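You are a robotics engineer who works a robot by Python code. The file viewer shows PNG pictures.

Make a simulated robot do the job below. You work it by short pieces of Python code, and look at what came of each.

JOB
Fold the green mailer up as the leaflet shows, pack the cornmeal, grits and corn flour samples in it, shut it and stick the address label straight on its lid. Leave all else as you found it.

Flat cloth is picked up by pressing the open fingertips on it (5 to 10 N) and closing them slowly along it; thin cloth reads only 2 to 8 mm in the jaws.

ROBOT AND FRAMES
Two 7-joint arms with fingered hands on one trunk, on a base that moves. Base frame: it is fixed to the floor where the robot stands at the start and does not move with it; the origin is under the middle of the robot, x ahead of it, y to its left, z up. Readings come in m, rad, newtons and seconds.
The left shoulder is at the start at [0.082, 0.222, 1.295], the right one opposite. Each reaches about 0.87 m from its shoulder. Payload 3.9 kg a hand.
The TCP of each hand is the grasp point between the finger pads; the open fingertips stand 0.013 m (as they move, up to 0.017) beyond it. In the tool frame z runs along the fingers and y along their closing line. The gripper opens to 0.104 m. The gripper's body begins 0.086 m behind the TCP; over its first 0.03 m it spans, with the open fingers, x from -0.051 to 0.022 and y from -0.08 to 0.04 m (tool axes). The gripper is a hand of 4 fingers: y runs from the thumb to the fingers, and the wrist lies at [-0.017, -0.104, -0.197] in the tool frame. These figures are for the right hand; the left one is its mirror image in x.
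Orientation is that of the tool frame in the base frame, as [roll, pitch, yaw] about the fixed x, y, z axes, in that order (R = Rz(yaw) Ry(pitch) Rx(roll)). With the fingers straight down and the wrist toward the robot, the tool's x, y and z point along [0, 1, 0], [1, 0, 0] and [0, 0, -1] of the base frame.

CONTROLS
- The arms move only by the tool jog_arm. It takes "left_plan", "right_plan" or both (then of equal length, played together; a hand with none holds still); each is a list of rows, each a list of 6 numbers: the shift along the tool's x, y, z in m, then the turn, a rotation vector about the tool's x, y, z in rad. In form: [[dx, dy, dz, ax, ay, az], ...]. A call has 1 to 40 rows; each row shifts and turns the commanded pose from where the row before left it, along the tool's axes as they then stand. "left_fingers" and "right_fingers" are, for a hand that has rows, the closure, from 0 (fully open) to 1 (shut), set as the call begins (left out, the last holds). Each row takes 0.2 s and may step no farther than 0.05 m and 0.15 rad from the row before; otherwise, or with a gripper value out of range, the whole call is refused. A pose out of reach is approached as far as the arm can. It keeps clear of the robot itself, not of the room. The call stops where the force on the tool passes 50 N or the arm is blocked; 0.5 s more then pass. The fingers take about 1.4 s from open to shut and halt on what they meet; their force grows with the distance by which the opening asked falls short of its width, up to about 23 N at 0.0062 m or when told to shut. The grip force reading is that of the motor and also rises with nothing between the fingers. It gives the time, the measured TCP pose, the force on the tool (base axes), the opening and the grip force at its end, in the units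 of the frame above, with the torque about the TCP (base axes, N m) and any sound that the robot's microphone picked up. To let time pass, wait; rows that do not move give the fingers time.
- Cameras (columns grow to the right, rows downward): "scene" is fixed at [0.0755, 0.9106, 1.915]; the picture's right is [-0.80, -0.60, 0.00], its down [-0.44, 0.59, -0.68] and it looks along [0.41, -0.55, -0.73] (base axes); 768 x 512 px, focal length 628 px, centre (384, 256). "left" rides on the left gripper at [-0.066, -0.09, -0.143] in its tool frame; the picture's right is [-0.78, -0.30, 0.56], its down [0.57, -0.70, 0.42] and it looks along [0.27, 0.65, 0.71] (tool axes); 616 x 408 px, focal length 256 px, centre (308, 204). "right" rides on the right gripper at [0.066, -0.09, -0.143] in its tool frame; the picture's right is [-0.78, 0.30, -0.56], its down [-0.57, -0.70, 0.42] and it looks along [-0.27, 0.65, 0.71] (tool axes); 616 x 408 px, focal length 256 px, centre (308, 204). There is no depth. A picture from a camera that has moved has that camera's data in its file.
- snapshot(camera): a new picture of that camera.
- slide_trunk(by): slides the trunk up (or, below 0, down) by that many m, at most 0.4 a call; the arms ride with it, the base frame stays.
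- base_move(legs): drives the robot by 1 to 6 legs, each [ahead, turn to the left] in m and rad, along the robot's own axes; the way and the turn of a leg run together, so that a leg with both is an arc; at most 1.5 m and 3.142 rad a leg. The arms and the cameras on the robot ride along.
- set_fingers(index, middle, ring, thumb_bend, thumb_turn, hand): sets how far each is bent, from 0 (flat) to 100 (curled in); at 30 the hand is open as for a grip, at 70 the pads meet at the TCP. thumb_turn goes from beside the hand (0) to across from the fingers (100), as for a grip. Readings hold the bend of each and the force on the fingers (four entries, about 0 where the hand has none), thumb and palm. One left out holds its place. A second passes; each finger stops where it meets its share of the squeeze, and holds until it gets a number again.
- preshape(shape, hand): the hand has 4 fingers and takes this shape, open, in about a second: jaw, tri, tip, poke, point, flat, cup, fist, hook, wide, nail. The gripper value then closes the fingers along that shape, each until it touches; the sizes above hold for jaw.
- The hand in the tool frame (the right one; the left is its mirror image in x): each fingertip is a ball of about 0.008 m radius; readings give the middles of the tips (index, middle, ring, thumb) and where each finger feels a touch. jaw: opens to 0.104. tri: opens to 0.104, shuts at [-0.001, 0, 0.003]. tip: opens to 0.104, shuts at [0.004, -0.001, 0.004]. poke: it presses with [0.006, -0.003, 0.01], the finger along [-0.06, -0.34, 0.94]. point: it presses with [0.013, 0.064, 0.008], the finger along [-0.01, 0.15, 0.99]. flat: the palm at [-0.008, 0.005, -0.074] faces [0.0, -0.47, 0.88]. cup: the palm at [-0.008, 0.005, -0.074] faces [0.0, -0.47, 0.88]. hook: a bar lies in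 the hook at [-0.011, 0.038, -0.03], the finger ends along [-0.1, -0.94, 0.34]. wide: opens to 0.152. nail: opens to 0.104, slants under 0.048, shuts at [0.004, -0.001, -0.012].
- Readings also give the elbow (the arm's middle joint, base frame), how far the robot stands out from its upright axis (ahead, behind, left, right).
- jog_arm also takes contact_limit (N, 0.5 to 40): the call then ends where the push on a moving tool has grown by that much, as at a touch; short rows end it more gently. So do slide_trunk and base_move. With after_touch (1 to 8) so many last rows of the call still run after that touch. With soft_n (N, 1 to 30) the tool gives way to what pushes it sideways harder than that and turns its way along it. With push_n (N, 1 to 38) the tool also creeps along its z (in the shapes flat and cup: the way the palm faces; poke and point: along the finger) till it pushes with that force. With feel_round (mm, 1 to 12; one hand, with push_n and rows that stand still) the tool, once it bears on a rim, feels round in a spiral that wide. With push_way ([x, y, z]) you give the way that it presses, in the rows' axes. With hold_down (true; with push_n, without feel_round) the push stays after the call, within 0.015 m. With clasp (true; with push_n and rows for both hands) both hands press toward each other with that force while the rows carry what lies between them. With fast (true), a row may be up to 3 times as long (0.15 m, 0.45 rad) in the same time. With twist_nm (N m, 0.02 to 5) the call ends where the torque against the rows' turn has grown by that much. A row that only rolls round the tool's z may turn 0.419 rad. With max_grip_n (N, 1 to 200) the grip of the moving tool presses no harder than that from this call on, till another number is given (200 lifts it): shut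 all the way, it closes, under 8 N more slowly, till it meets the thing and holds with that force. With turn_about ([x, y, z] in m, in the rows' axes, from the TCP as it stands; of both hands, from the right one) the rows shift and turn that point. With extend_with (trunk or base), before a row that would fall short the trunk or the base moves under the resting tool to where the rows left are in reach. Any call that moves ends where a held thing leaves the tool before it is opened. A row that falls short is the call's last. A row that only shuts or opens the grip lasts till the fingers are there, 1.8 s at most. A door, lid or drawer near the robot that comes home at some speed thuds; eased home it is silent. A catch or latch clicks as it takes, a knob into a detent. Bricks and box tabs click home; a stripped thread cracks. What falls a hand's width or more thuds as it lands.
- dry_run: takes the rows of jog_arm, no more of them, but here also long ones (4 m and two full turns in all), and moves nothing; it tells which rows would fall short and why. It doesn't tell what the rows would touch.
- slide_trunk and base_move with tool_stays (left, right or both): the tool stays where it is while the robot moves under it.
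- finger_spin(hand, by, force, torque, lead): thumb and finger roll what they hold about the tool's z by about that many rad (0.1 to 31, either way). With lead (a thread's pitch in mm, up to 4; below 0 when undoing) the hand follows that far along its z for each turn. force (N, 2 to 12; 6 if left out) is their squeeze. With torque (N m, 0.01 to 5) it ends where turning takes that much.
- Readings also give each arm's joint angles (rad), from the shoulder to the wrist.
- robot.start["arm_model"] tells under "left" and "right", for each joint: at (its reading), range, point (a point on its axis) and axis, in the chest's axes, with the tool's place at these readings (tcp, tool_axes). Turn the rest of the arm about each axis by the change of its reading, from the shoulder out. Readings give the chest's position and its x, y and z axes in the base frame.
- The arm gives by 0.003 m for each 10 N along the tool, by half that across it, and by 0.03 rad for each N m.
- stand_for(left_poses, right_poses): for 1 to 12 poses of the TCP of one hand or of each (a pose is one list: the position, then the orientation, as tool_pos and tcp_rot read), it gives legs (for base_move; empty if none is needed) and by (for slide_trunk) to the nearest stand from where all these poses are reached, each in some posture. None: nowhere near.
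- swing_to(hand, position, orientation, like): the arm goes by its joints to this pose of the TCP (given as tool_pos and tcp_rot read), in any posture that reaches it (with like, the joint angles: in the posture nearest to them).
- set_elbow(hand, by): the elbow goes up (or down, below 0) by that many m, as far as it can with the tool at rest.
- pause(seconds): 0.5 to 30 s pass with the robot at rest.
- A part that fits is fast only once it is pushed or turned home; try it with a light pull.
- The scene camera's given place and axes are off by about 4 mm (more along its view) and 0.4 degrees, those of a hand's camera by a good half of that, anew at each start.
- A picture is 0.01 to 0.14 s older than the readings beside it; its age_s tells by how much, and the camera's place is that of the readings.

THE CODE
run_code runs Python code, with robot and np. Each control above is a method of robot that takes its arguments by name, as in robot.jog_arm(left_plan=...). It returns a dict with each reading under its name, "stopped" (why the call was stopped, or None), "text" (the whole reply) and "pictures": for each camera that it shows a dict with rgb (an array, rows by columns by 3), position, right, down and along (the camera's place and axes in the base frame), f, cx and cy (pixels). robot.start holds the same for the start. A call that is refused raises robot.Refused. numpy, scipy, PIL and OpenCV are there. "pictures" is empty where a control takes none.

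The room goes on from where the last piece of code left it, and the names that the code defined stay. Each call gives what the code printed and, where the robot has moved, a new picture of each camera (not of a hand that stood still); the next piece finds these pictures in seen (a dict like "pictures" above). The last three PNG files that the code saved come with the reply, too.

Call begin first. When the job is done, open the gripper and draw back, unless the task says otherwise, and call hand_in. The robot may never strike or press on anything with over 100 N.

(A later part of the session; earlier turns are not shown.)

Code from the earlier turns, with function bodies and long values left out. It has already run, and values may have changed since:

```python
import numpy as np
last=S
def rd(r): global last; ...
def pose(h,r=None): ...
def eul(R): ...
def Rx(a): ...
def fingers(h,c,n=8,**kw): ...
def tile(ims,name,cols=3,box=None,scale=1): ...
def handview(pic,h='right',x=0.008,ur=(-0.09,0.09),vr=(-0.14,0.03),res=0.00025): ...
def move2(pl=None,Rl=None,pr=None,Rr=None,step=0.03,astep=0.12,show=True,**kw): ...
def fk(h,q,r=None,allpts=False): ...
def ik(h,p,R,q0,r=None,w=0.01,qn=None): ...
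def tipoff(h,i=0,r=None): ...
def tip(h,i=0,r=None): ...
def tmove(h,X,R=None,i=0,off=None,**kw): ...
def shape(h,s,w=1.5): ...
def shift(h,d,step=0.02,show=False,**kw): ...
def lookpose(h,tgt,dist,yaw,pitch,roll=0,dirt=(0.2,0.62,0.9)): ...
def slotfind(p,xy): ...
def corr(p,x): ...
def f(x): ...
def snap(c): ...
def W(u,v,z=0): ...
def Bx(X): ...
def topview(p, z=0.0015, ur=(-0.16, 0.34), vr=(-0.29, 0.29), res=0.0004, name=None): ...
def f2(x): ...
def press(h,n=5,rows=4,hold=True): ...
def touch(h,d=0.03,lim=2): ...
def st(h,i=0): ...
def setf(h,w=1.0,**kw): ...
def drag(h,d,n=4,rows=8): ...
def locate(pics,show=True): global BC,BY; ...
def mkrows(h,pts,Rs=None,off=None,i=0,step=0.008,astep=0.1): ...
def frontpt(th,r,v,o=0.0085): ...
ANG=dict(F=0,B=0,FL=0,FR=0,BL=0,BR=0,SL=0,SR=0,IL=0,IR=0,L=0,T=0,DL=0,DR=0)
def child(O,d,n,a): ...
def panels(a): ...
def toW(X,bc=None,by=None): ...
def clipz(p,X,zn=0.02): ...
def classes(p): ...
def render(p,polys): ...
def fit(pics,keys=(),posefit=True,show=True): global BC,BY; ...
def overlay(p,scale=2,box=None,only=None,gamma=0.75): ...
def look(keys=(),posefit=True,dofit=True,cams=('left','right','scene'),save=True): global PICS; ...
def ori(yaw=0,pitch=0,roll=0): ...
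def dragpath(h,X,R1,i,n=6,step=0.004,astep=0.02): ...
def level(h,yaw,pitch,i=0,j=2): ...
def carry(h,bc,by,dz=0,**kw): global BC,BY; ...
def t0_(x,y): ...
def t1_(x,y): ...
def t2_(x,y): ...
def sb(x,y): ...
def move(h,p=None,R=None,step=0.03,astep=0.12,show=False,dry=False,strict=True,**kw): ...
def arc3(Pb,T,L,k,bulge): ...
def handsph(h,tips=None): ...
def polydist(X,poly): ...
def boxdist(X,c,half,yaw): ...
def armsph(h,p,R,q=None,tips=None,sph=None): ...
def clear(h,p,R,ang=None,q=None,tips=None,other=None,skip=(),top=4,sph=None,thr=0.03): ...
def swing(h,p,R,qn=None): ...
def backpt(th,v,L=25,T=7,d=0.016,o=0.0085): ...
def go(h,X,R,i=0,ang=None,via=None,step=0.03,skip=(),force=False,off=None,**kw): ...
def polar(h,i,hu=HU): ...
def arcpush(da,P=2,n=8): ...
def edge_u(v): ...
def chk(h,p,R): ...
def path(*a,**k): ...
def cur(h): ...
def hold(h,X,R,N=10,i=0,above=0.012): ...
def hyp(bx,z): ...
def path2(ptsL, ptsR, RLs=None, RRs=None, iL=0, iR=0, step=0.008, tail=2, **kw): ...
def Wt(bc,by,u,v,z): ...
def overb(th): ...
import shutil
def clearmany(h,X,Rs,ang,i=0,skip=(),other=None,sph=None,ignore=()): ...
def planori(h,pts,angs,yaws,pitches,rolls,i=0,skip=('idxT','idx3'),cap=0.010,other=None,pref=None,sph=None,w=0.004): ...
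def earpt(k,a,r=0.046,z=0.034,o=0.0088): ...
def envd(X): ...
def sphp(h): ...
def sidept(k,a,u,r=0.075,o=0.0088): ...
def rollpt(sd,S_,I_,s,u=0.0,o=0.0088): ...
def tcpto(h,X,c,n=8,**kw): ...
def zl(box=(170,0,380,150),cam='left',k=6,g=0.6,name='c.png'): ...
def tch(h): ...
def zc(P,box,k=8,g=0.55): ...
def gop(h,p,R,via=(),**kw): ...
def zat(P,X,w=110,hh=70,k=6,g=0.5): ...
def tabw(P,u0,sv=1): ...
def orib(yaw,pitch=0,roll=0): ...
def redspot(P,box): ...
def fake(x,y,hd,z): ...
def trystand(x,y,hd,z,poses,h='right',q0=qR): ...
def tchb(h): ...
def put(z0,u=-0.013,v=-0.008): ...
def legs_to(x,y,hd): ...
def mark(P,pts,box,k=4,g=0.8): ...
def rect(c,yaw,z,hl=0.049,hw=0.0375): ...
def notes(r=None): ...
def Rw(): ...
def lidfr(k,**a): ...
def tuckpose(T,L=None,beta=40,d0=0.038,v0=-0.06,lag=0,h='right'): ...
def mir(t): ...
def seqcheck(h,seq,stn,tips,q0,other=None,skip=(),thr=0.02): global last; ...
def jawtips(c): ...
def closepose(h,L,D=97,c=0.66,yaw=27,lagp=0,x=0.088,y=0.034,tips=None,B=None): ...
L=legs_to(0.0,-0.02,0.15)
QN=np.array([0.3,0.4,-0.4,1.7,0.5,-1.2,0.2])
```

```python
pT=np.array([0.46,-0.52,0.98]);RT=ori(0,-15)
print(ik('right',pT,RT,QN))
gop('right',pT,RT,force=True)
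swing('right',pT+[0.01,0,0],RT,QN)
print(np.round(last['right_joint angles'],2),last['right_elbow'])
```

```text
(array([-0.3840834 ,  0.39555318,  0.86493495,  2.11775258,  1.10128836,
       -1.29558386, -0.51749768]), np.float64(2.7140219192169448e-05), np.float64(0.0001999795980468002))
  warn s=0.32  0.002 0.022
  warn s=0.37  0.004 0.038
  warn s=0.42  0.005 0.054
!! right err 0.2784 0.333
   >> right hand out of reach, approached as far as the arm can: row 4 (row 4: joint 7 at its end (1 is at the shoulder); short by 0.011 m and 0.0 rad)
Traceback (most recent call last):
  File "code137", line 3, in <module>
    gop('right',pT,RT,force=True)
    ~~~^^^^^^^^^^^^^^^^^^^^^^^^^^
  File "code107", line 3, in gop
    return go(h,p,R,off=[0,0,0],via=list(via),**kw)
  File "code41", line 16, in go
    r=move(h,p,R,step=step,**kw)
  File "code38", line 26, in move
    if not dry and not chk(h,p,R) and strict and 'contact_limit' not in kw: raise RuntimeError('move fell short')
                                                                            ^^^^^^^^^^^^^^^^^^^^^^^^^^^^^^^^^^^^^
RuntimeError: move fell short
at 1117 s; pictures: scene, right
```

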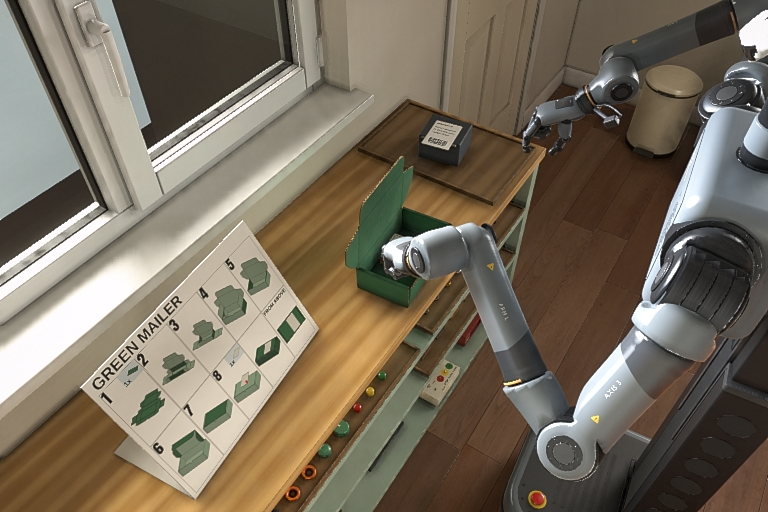

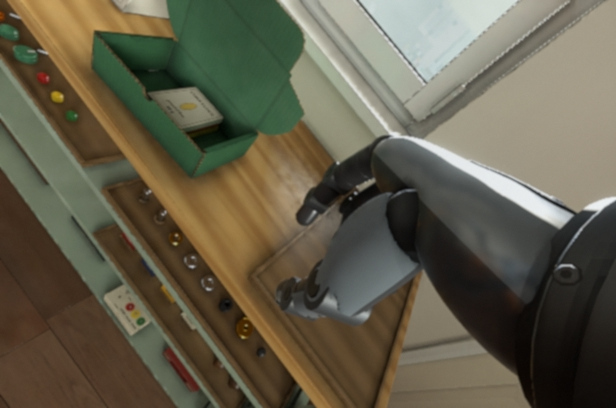

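```python
pT=np.array([0.50,-0.42,0.97]);RT=ori(10,-10)
q,e1,e2=ik('right',pT,RT,np.array([0.1,0.5,0.0,1.9,0.6,-1.3,0.0]));q0=np.array(last['right_joint angles']);print(np.round(q,2),e1,np.round(q0,2))
ok=True
for s in np.linspace(0,1,9):
    qq=q0+(q-q0)*s;p,R=fk('right',qq);c=clear('right',p,R,q=qq,top=2,thr=0.05);print(np.round(p,2),c);ok&=(c=='')
if ok:
    rd(robot.swing_to(hand='right',position=pT.tolist(),orientation=eul(RT),like=q.tolist()));notes()
    print(np.round(last['right_joint angles'],2),last['right_elbow'])
```

```text
[-0.33  0.43  0.61  2.21  0.98 -1.33 -0.41] 1.6718596770728203e-05 [ 1.03  2.15 -1.49  2.3  -1.6   0.24 -2.99]
[ 0.49 -0.25  1.02] 
[ 0.51 -0.11  1.09] 
[ 0.54 -0.02  1.19] 
[ 0.58 -0.03  1.29] 
[ 0.65 -0.11  1.33] 
[ 0.69 -0.23  1.28] 
[ 0.68 -0.33  1.18] 
[ 0.61 -0.4   1.06] 
[ 0.5  -0.42  0.97] 
[-0.34  0.45  0.6   2.21  0.98 -1.32 -0.39] [0.0691, -0.3667, 1.0174]
at 1121 s; pictures: scene, right
```

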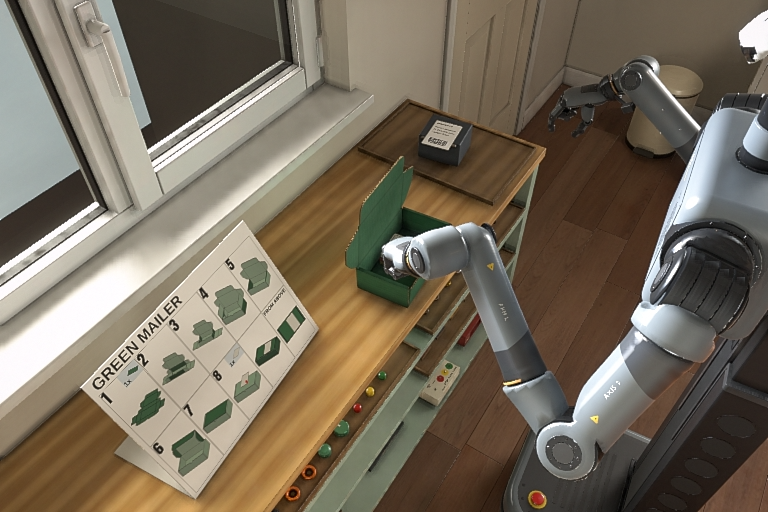

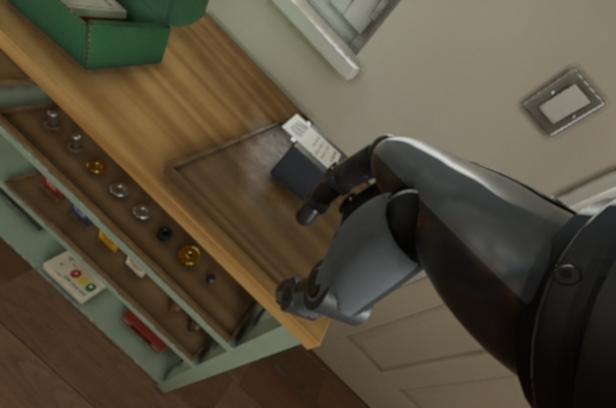

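```python
go('left',W(-0.018,0.010,0.06),ori(-40,4),i=0,via=[W(-0.02,0.03,0.13)])
touch('left');press('left',10,rows=10);st('left')
pP,RP=tuckpose(0,L=6,beta=35,v0=-0.068,d0=0.04)
gop('right',np.array([0.66,-0.28,1.06]),ori(5,-5))
gop('right',pP-RP[:,2]*0.06,RP,via=[pP-RP[:,2]*0.06+W(0,-0.06,0.01)-W(0,0,0)])
print(np.round(last['right_joint angles'],2),last['right_elbow'])
look(('L','T'))
```

```text
l tip [-0.0182  0.0109  0.0442] F [-1.19, 1.25, 8.02] ff [10.0, 0.0, 0.0, 0.0, 0.1, 0.1] None
[ 0.59  0.25 -0.06  1.7   0.62 -1.37  0.57] [0.3272, -0.2403, 1.0482]
BC [0.638  0.0657 0.8   ] BY 8.60 moved [-1.   0.2] {'L': 6.0, 'T': 0.0}
at 1134 s; pictures: scene, right, left, ov.png
```

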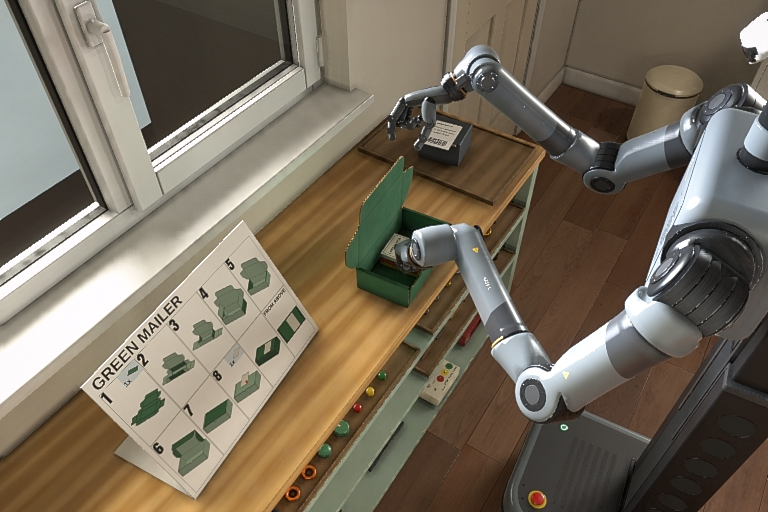

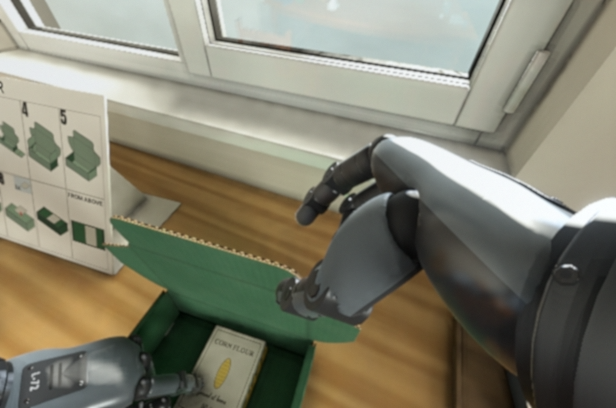

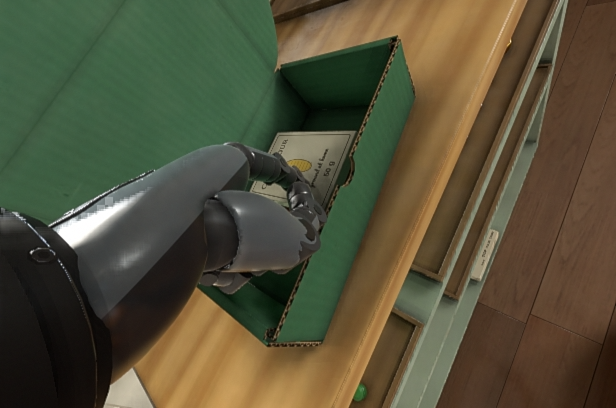

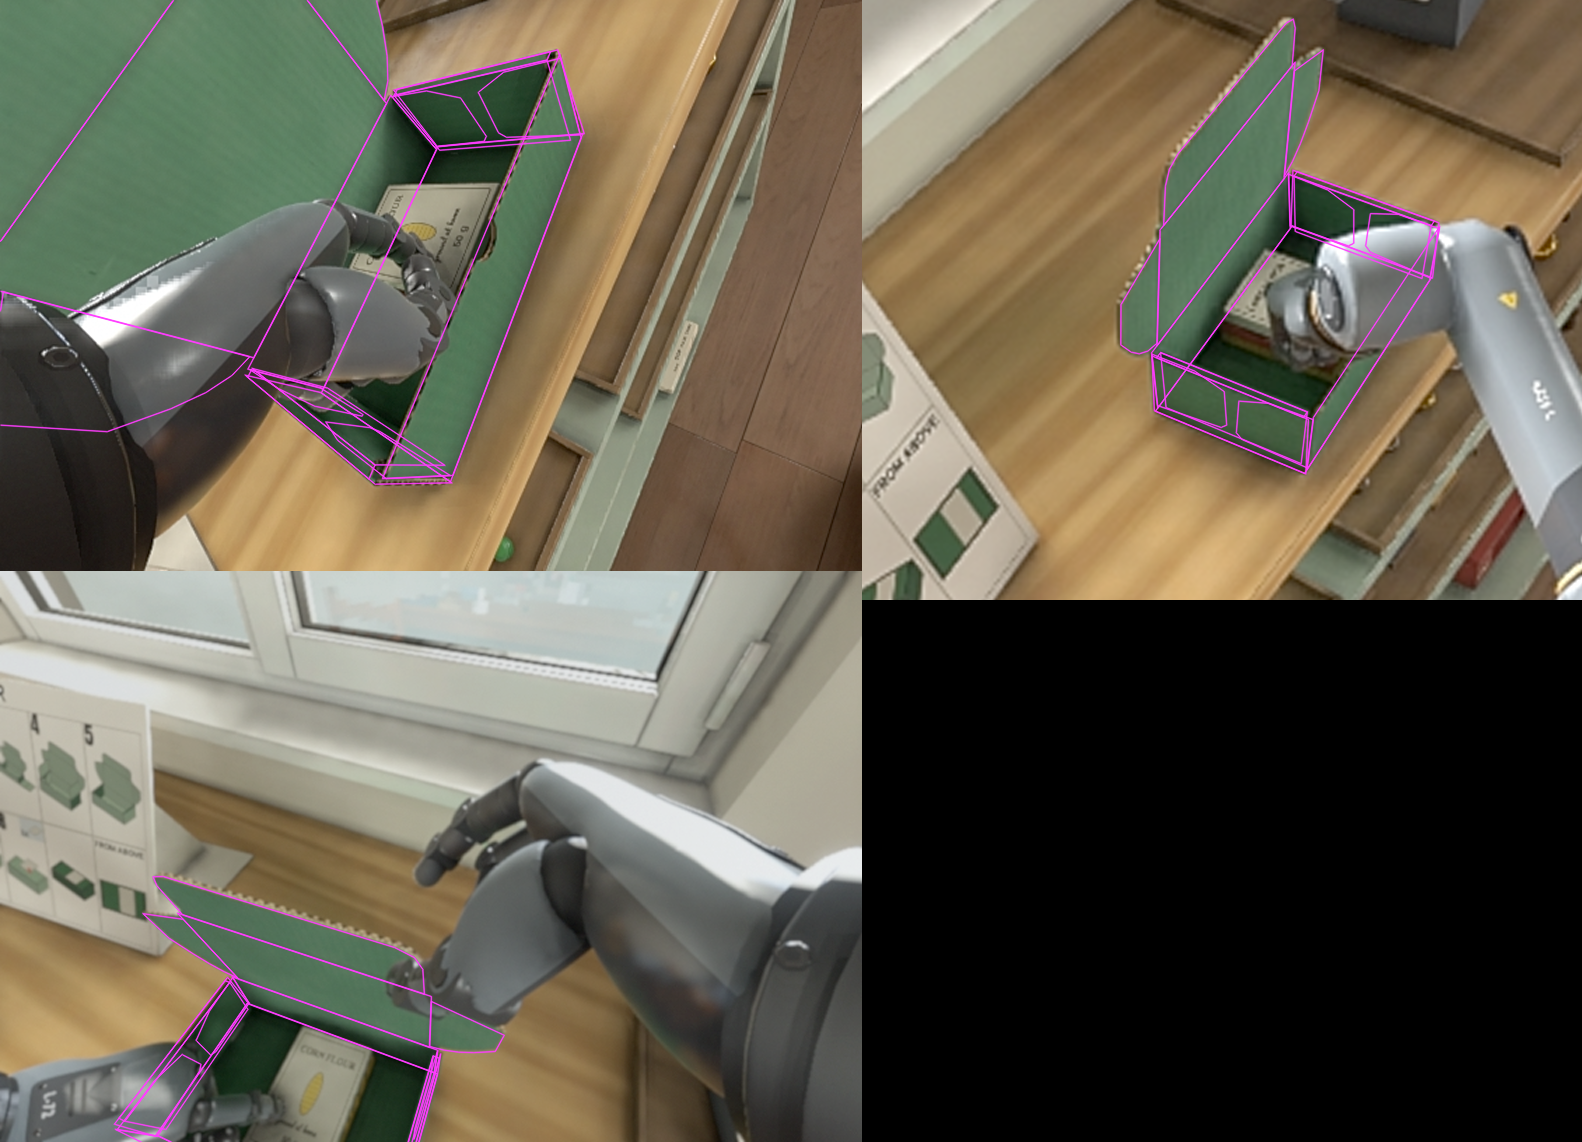

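```python
pP,RP=tuckpose(0,L=6,beta=35,v0=-0.068,d0=0.04)
gop('right',pP,RP,force=True,step=0.015)
fingers('right',1.0,8,max_grip_n=18);notes();tch('right');st('right')
def tuckto(T0,T1,n):
    Ts=np.linspace(T0,T1,n+1)[1:]
    PR=[tuckpose(T,L=6-T*0.1,beta=35,v0=-0.068,d0=0.04,lag=max(0,T-60)*0.15) for T in Ts]
    path('right',[p for p,R in PR],[R for p,R in PR],off=np.zeros(3),step=0.004,astep=0.06,tail=3)
    print(T1,'F',np.round(Rw().T@np.array(last['right_mean force']),1),'M',np.round(Rw().T@np.array(last['right_wrist_torque']),2),last['right_finger forces'],last['right_finger_gap'],'| L',last['left_wrist_force'])
tuckto(0,20,4);tuckto(20,40,4)
ANG.update(T=40,L=2)
look(('L','T'),posefit=False)
```

```text
warn s=1.00 T-mid2:0 0.0 0.0
 touch 0 [ 0.0622 -0.062   0.2258] tip [ 0.0642 -0.0617  0.2256] 17.8
 touch 3 [ 0.0589 -0.0689  0.2232] tip [ 0.0524 -0.0684  0.2226] 18.0
r tip [ 0.0642 -0.0617  0.2256] F [0.18, -1.39, 2.54] ff [17.8, 0.0, 0.0, 0.0, 18.0, 0.0] None
20 F [ 0.3 -1.9 -0.1] M [-0.02  0.1  -0.12] [17.8, 0.0, 0.0, 0.0, 18.2, 0.0] 0.0002 | L [1.7, 1.5, 11.0]
40 F [-1.5  1.4  3.1] M [ 0.    0.21 -0.08] [20.7, 0.1, 0.1, 0.0, 20.8, 0.0] 0.0002 | L [2.6, 0.8, 9.9]
BC [0.638  0.0657 0.8   ] BY 8.60 moved [0. 0.] {'L': 9.0, 'T': 18.0}
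at 1144 s; pictures: scene, right, ov.png
```

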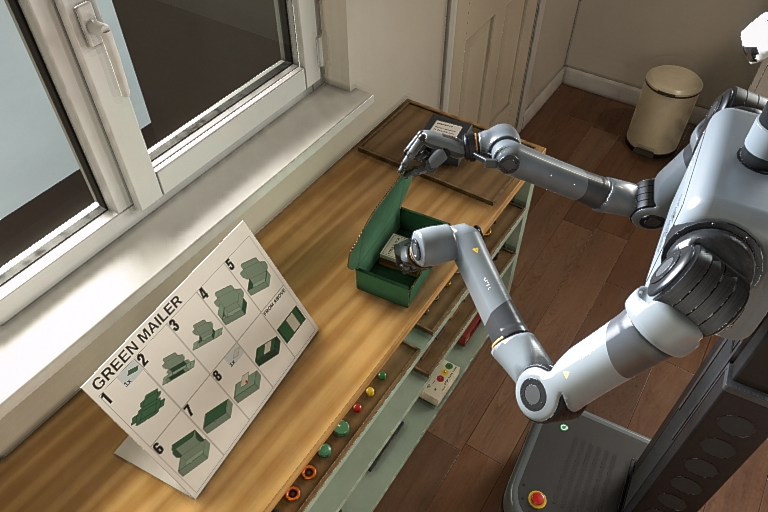

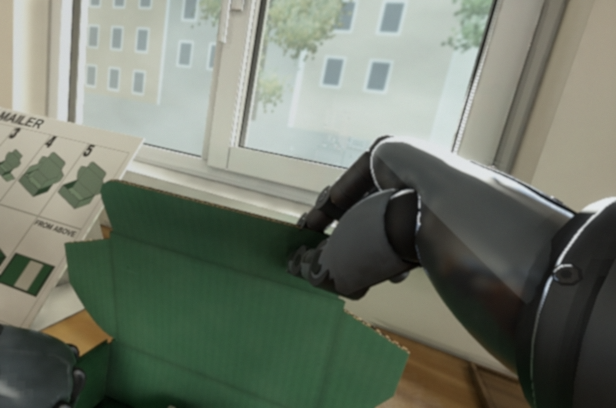

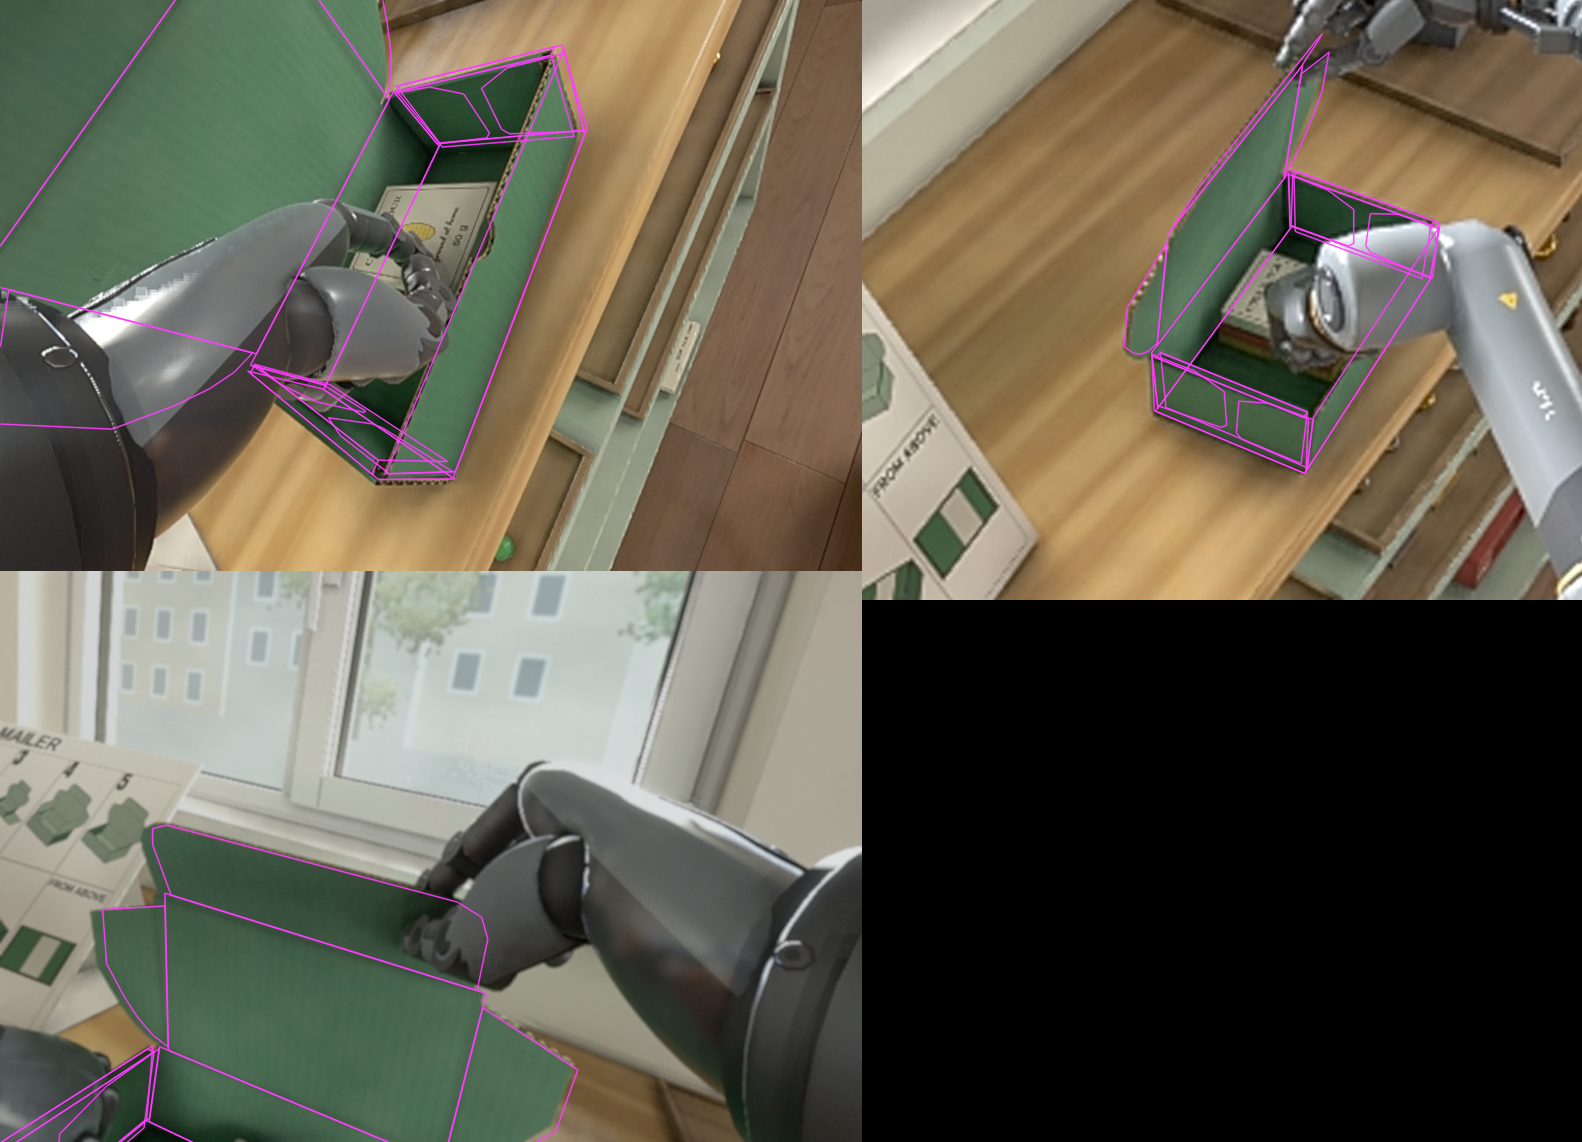

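```python
tch('right')
tuckto(40,55,3);tch('right');tuckto(55,70,3);tch('right')
ANG.update(T=55,L=5)
look(('L','T'))
```

```text
touch 0 [ 0.0408 -0.0596  0.224 ] tip [ 0.0454 -0.0588  0.2253] 20.7
 touch 3 [ 0.04   -0.0655  0.2167] tip [ 0.036  -0.0652  0.215 ] 20.8
55 F [-2.4 -0.   8.1] M [ 0.07  0.15 -0.08] [21.0, 0.0, 0.0, 0.1, 17.9, 0.1] 0.0002 | L [2.5, -0.6, 9.7]
 touch 0 [ 0.0424 -0.0599  0.2199] tip [ 0.0458 -0.0603  0.2221] 21.0
 touch 3 [ 0.0443 -0.0659  0.214 ] tip [ 0.0379 -0.0671  0.211 ] 17.9
70 F [-2.2 -1.   8.3] M [ 0.23 -0.   -0.03] [22.0, 0.0, 0.0, 0.0, 15.4, 0.0] 0.0002 | L [2.6, 1.0, 10.0]
 touch 0 [ 0.0397 -0.0598  0.2041] tip [ 0.0408 -0.0598  0.2073] 22.0
 touch 3 [ 0.0396 -0.0668  0.2   ] tip [ 0.0363 -0.0666  0.1958] 15.4
BC [0.64   0.0677 0.8   ] BY 9.80 moved [2.3 1.7] {'L': 3.0, 'T': 67.0}
at 1148 s; pictures: scene, right, ov.png
```

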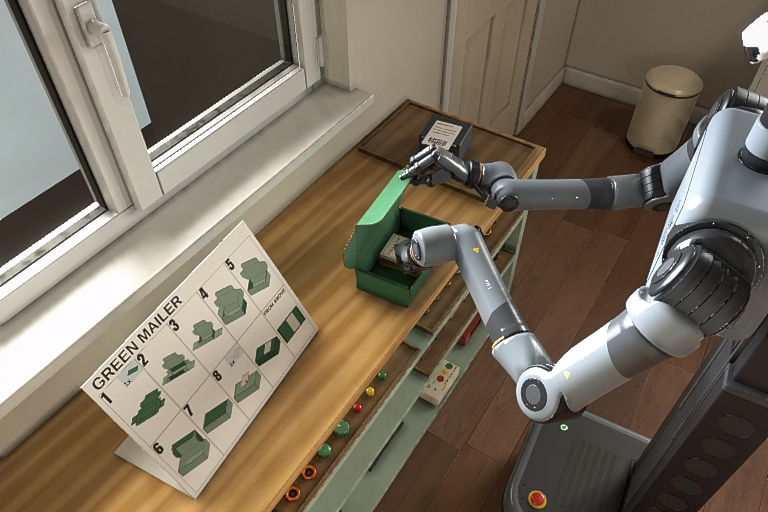

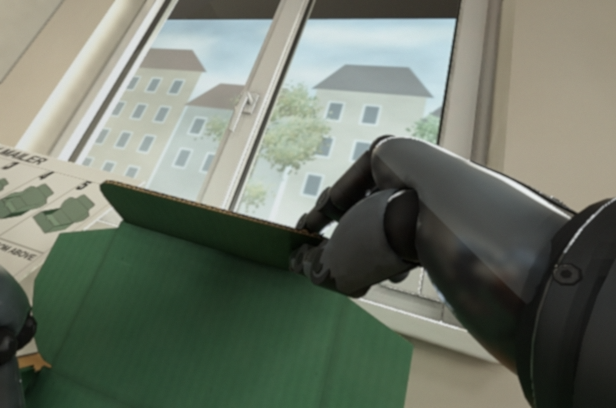

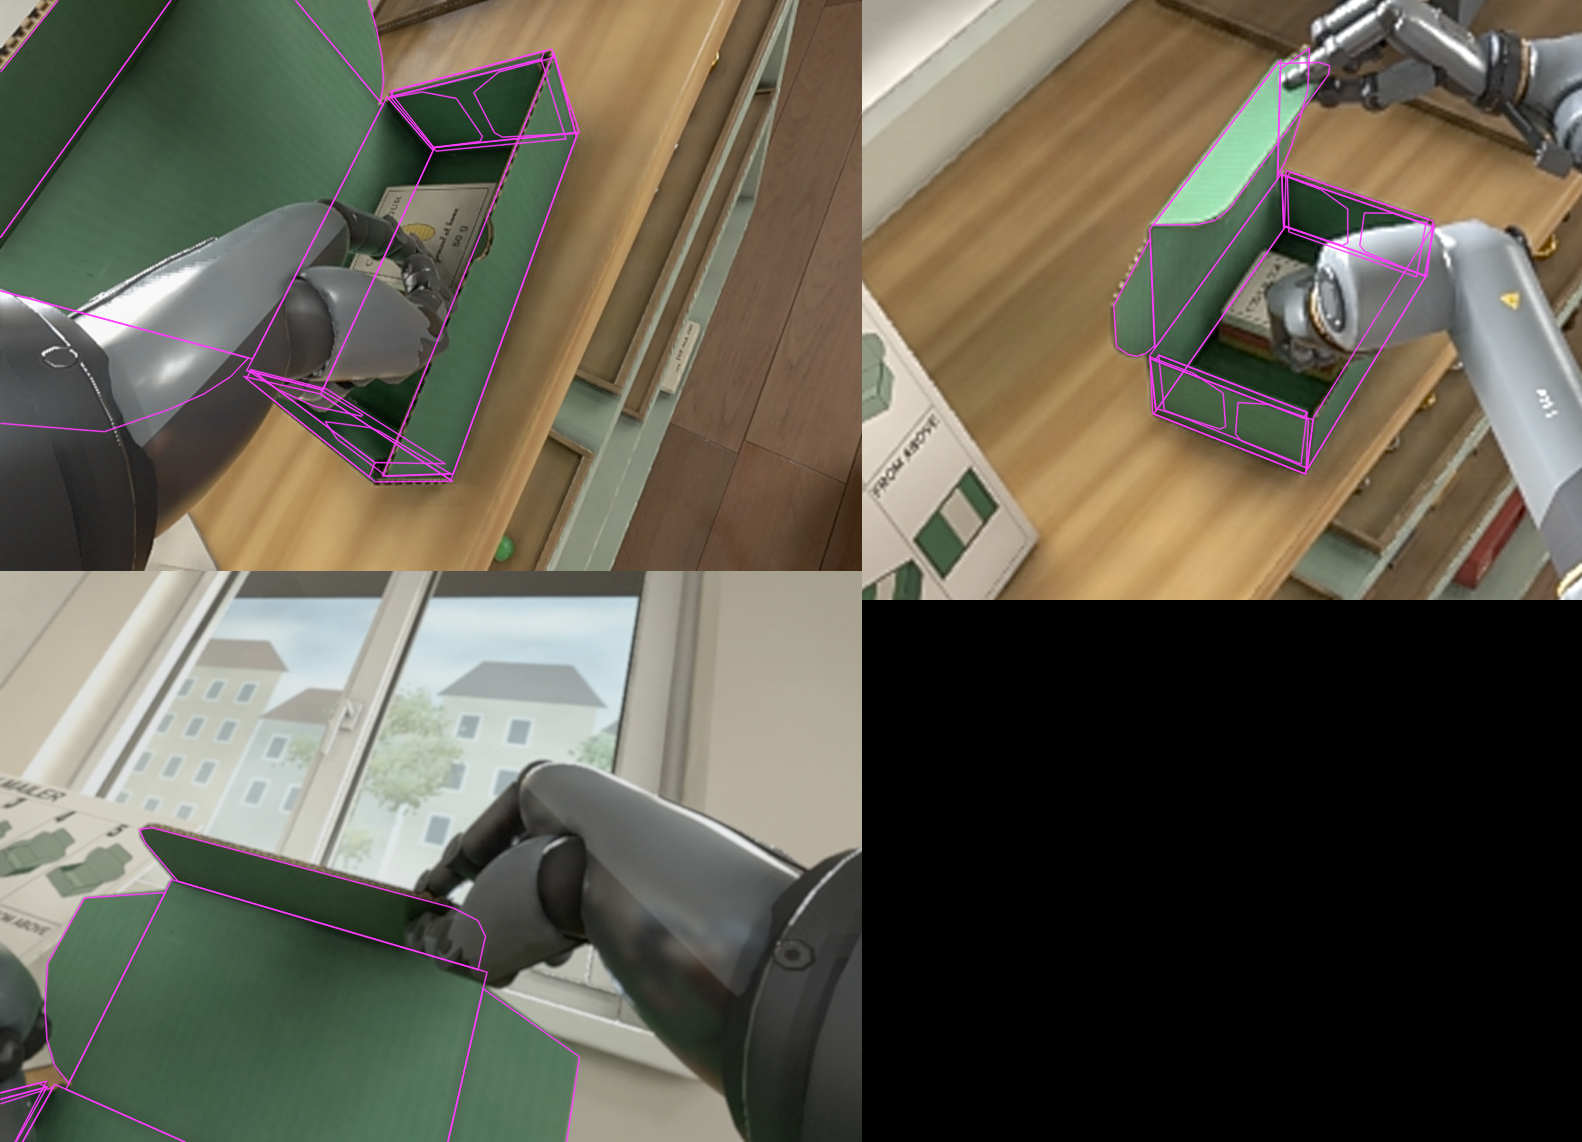

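```python
tuckto(70,84,3);tuckto(84,96,3);tch('right')
ANG.update(T=94,L=-2)
look(('L','T'))
shutil.copy('ov.png','a.png')
tuckto(96,80,3);tuckto(80,66,3);tuckto(66,58,2)
```

```text
84 F [-1.4 -4.5  5.8] M [ 0.16  0.03 -0.02] [21.5, 0.0, 0.0, 0.0, 16.1, 0.0] 0.0002 | L [2.1, 1.6, 9.8]
96 F [-1.5 -5.9  5.6] M [ 0.17 -0.04 -0.01] [21.9, 0.0, 0.0, 0.1, 16.3, 0.0] 0.0002 | L [1.1, 1.6, 10.0]
 touch 0 [ 0.0428 -0.06    0.1861] tip [ 0.0445 -0.0593  0.1914] 21.9
 touch 3 [ 0.0447 -0.0679  0.1836] tip [ 0.0452 -0.0681  0.1774] 16.3
BC [0.64   0.0677 0.8   ] BY 9.80 moved [0. 0.] {'L': -2.0, 'T': 102.0}
80 F [-0.3 -4.4  1.8] M [ 0.12  0.06 -0.05] [19.8, 0.0, 0.0, 0.0, 18.1, 0.0] 0.0002 | L [0.6, 0.8, 11.1]
66 F [-0.  -3.4 -0. ] M [ 0.1   0.02 -0.07] [17.8, 0.0, 0.0, 0.1, 18.1, 0.0] 0.0002 | L [0.7, 2.2, 10.3]
58 F [ 0.7 -3.3  0.4] M [ 0.08  0.07 -0.06] [17.1, 0.0, 0.1, 0.0, 18.8, 0.0] 0.0002 | L [-1.1, 2.0, 10.0]
at 1156 s; pictures: scene, right, left, ov.png, a.png
```

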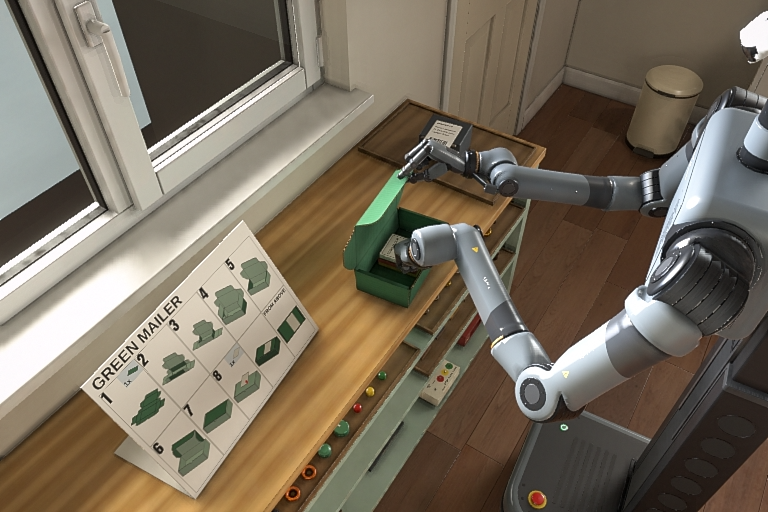

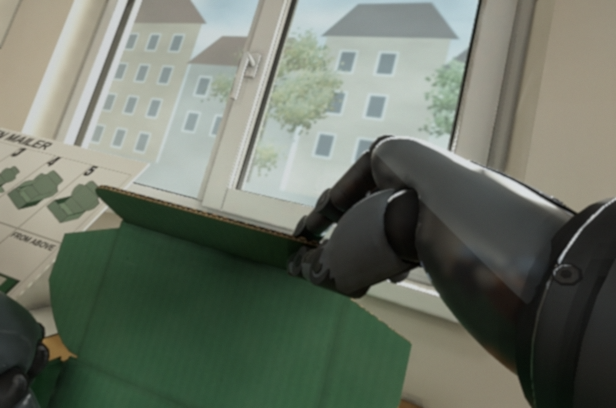

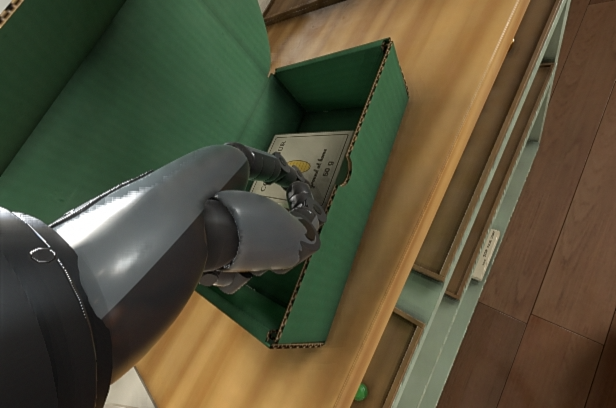

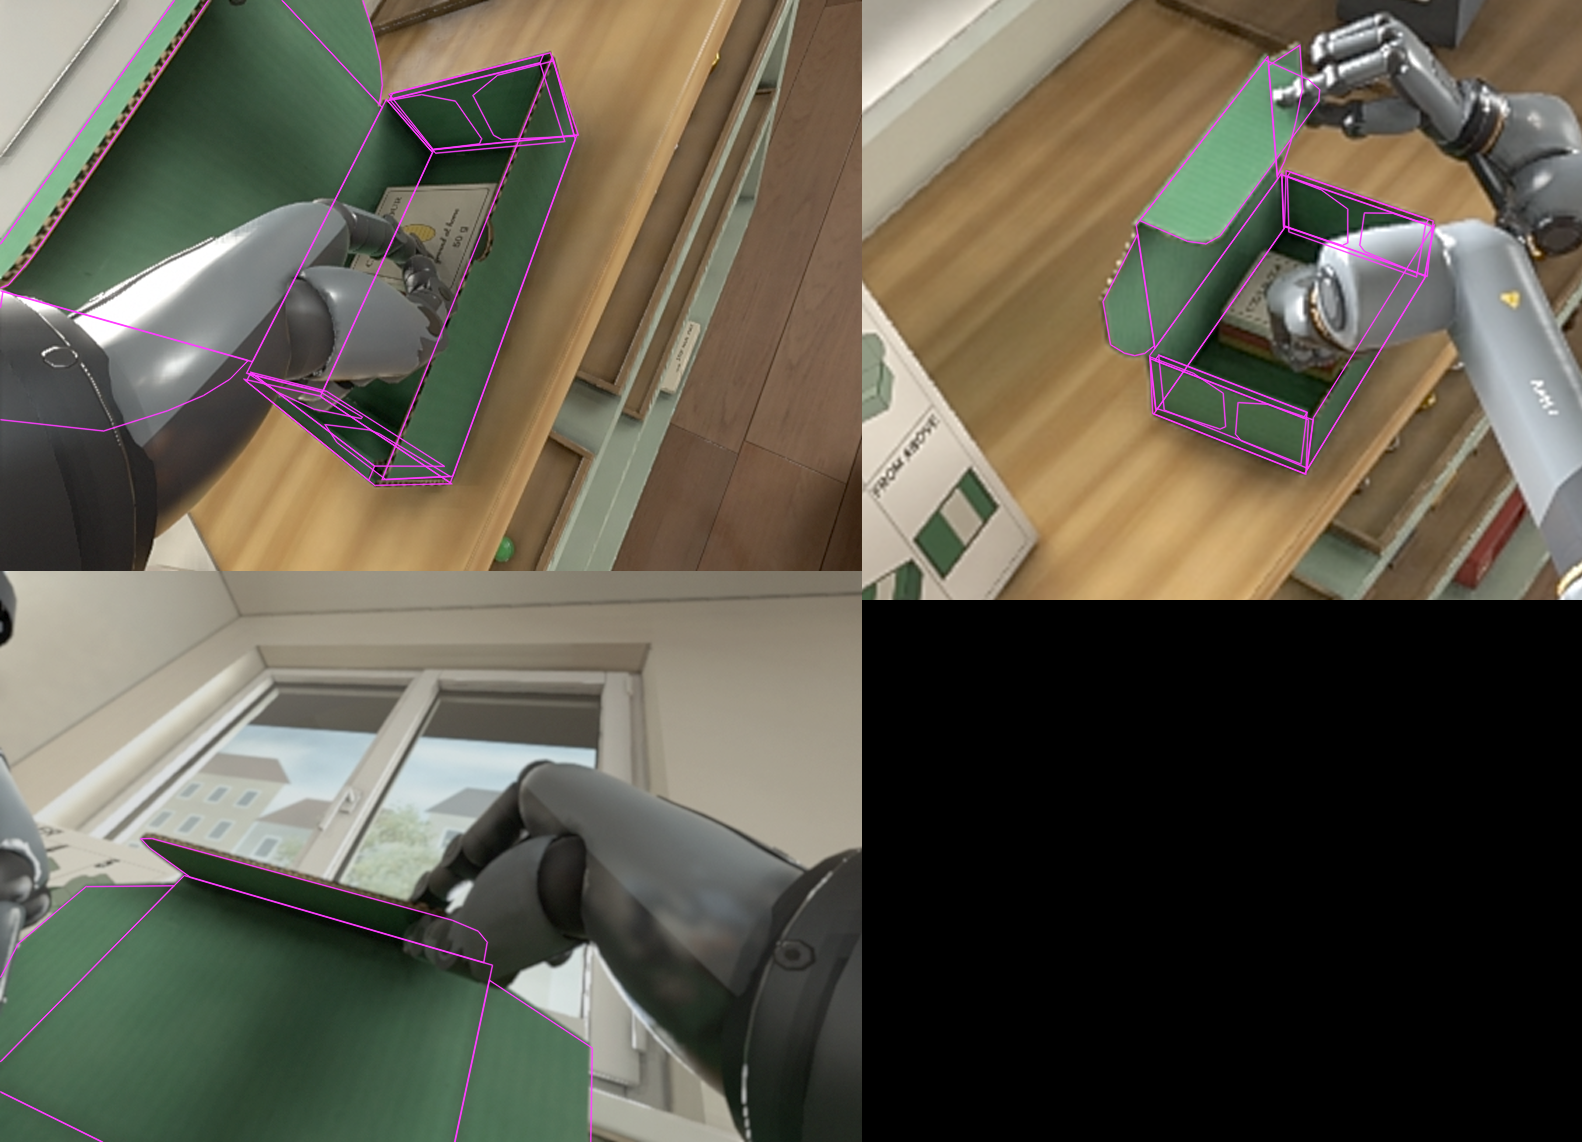

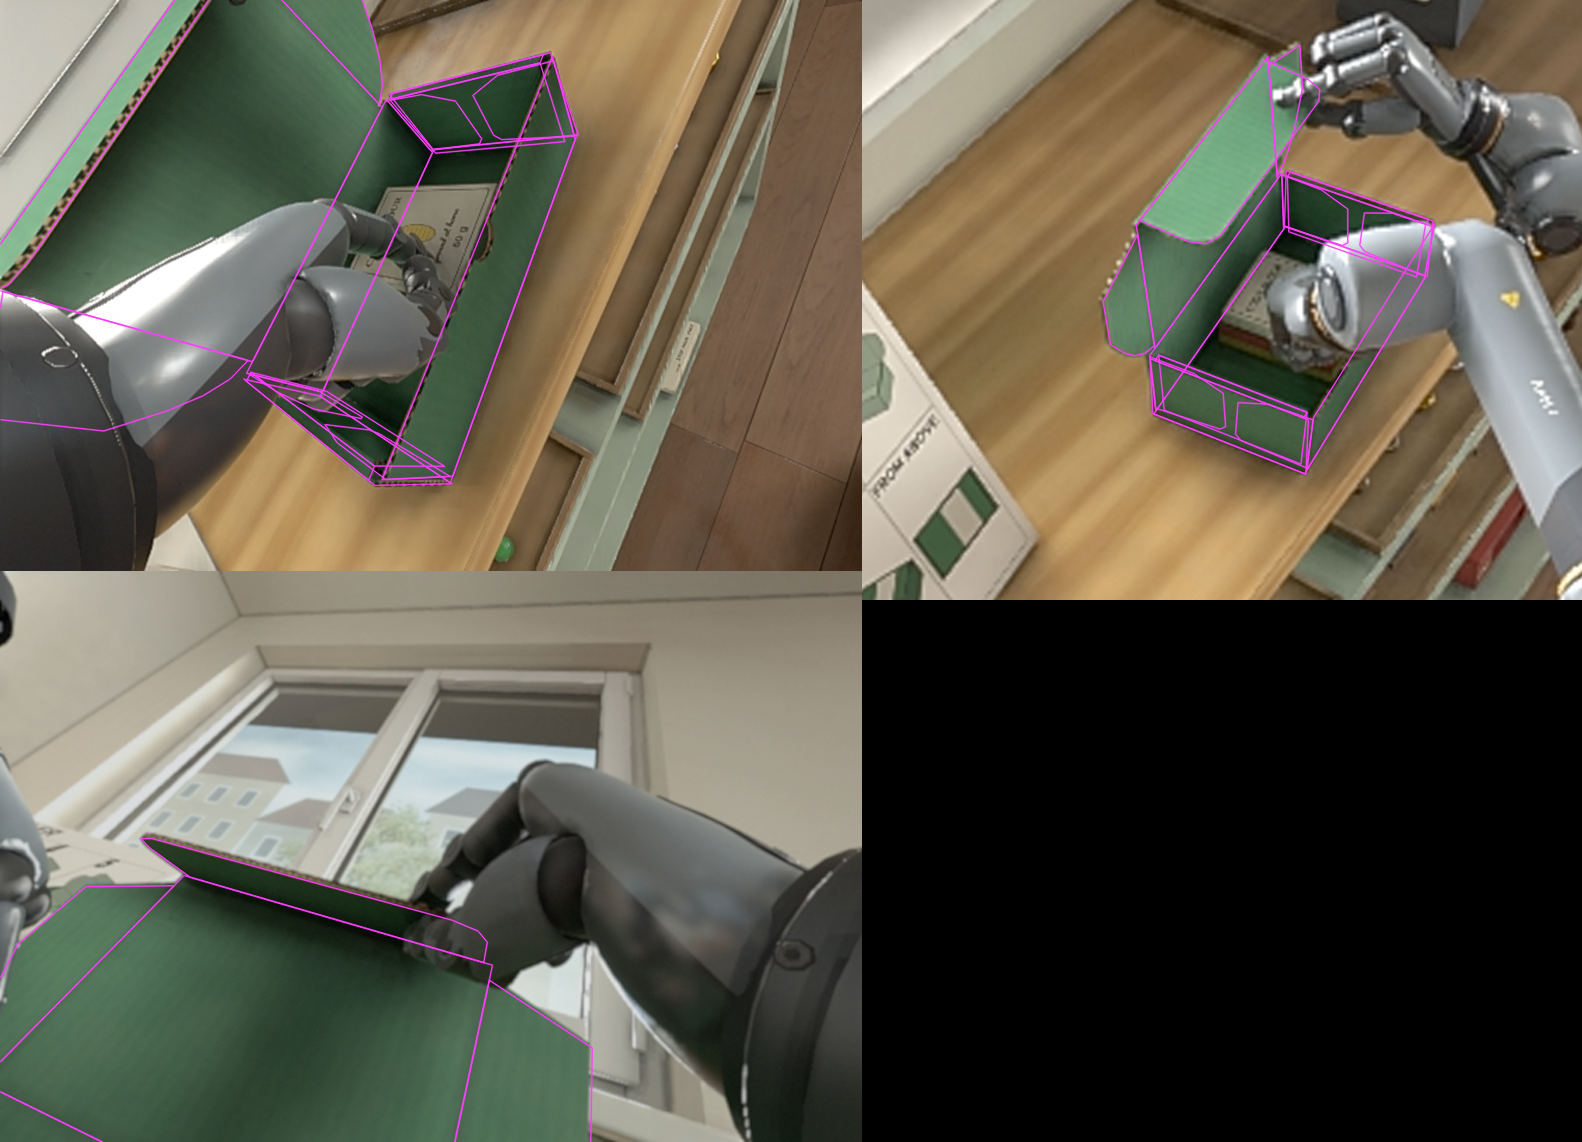

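```python
fingers('right',0.6,6);st('right')
p,R=pose('right');move('right',p-R[:,2]*0.06,R)
gop('right',W(-0.03,-0.22,0.2),ori(45,-20),force=True)
ANG.update(T=66,L=4)
look(('L','T','B'))
```

```text
r tip [ 0.0571 -0.0545  0.2352] F [0.11, -0.66, -0.43] ff [0.1, 0.1, 0.0, 0.0, 0.1, 0.0] None
BC [0.6415 0.0697 0.8   ] BY 11.00 moved [1.8 1.7] {'L': 2.0, 'T': 63.0, 'B': 87.0}
at 1161 s; pictures: scene, right, ov.png
```

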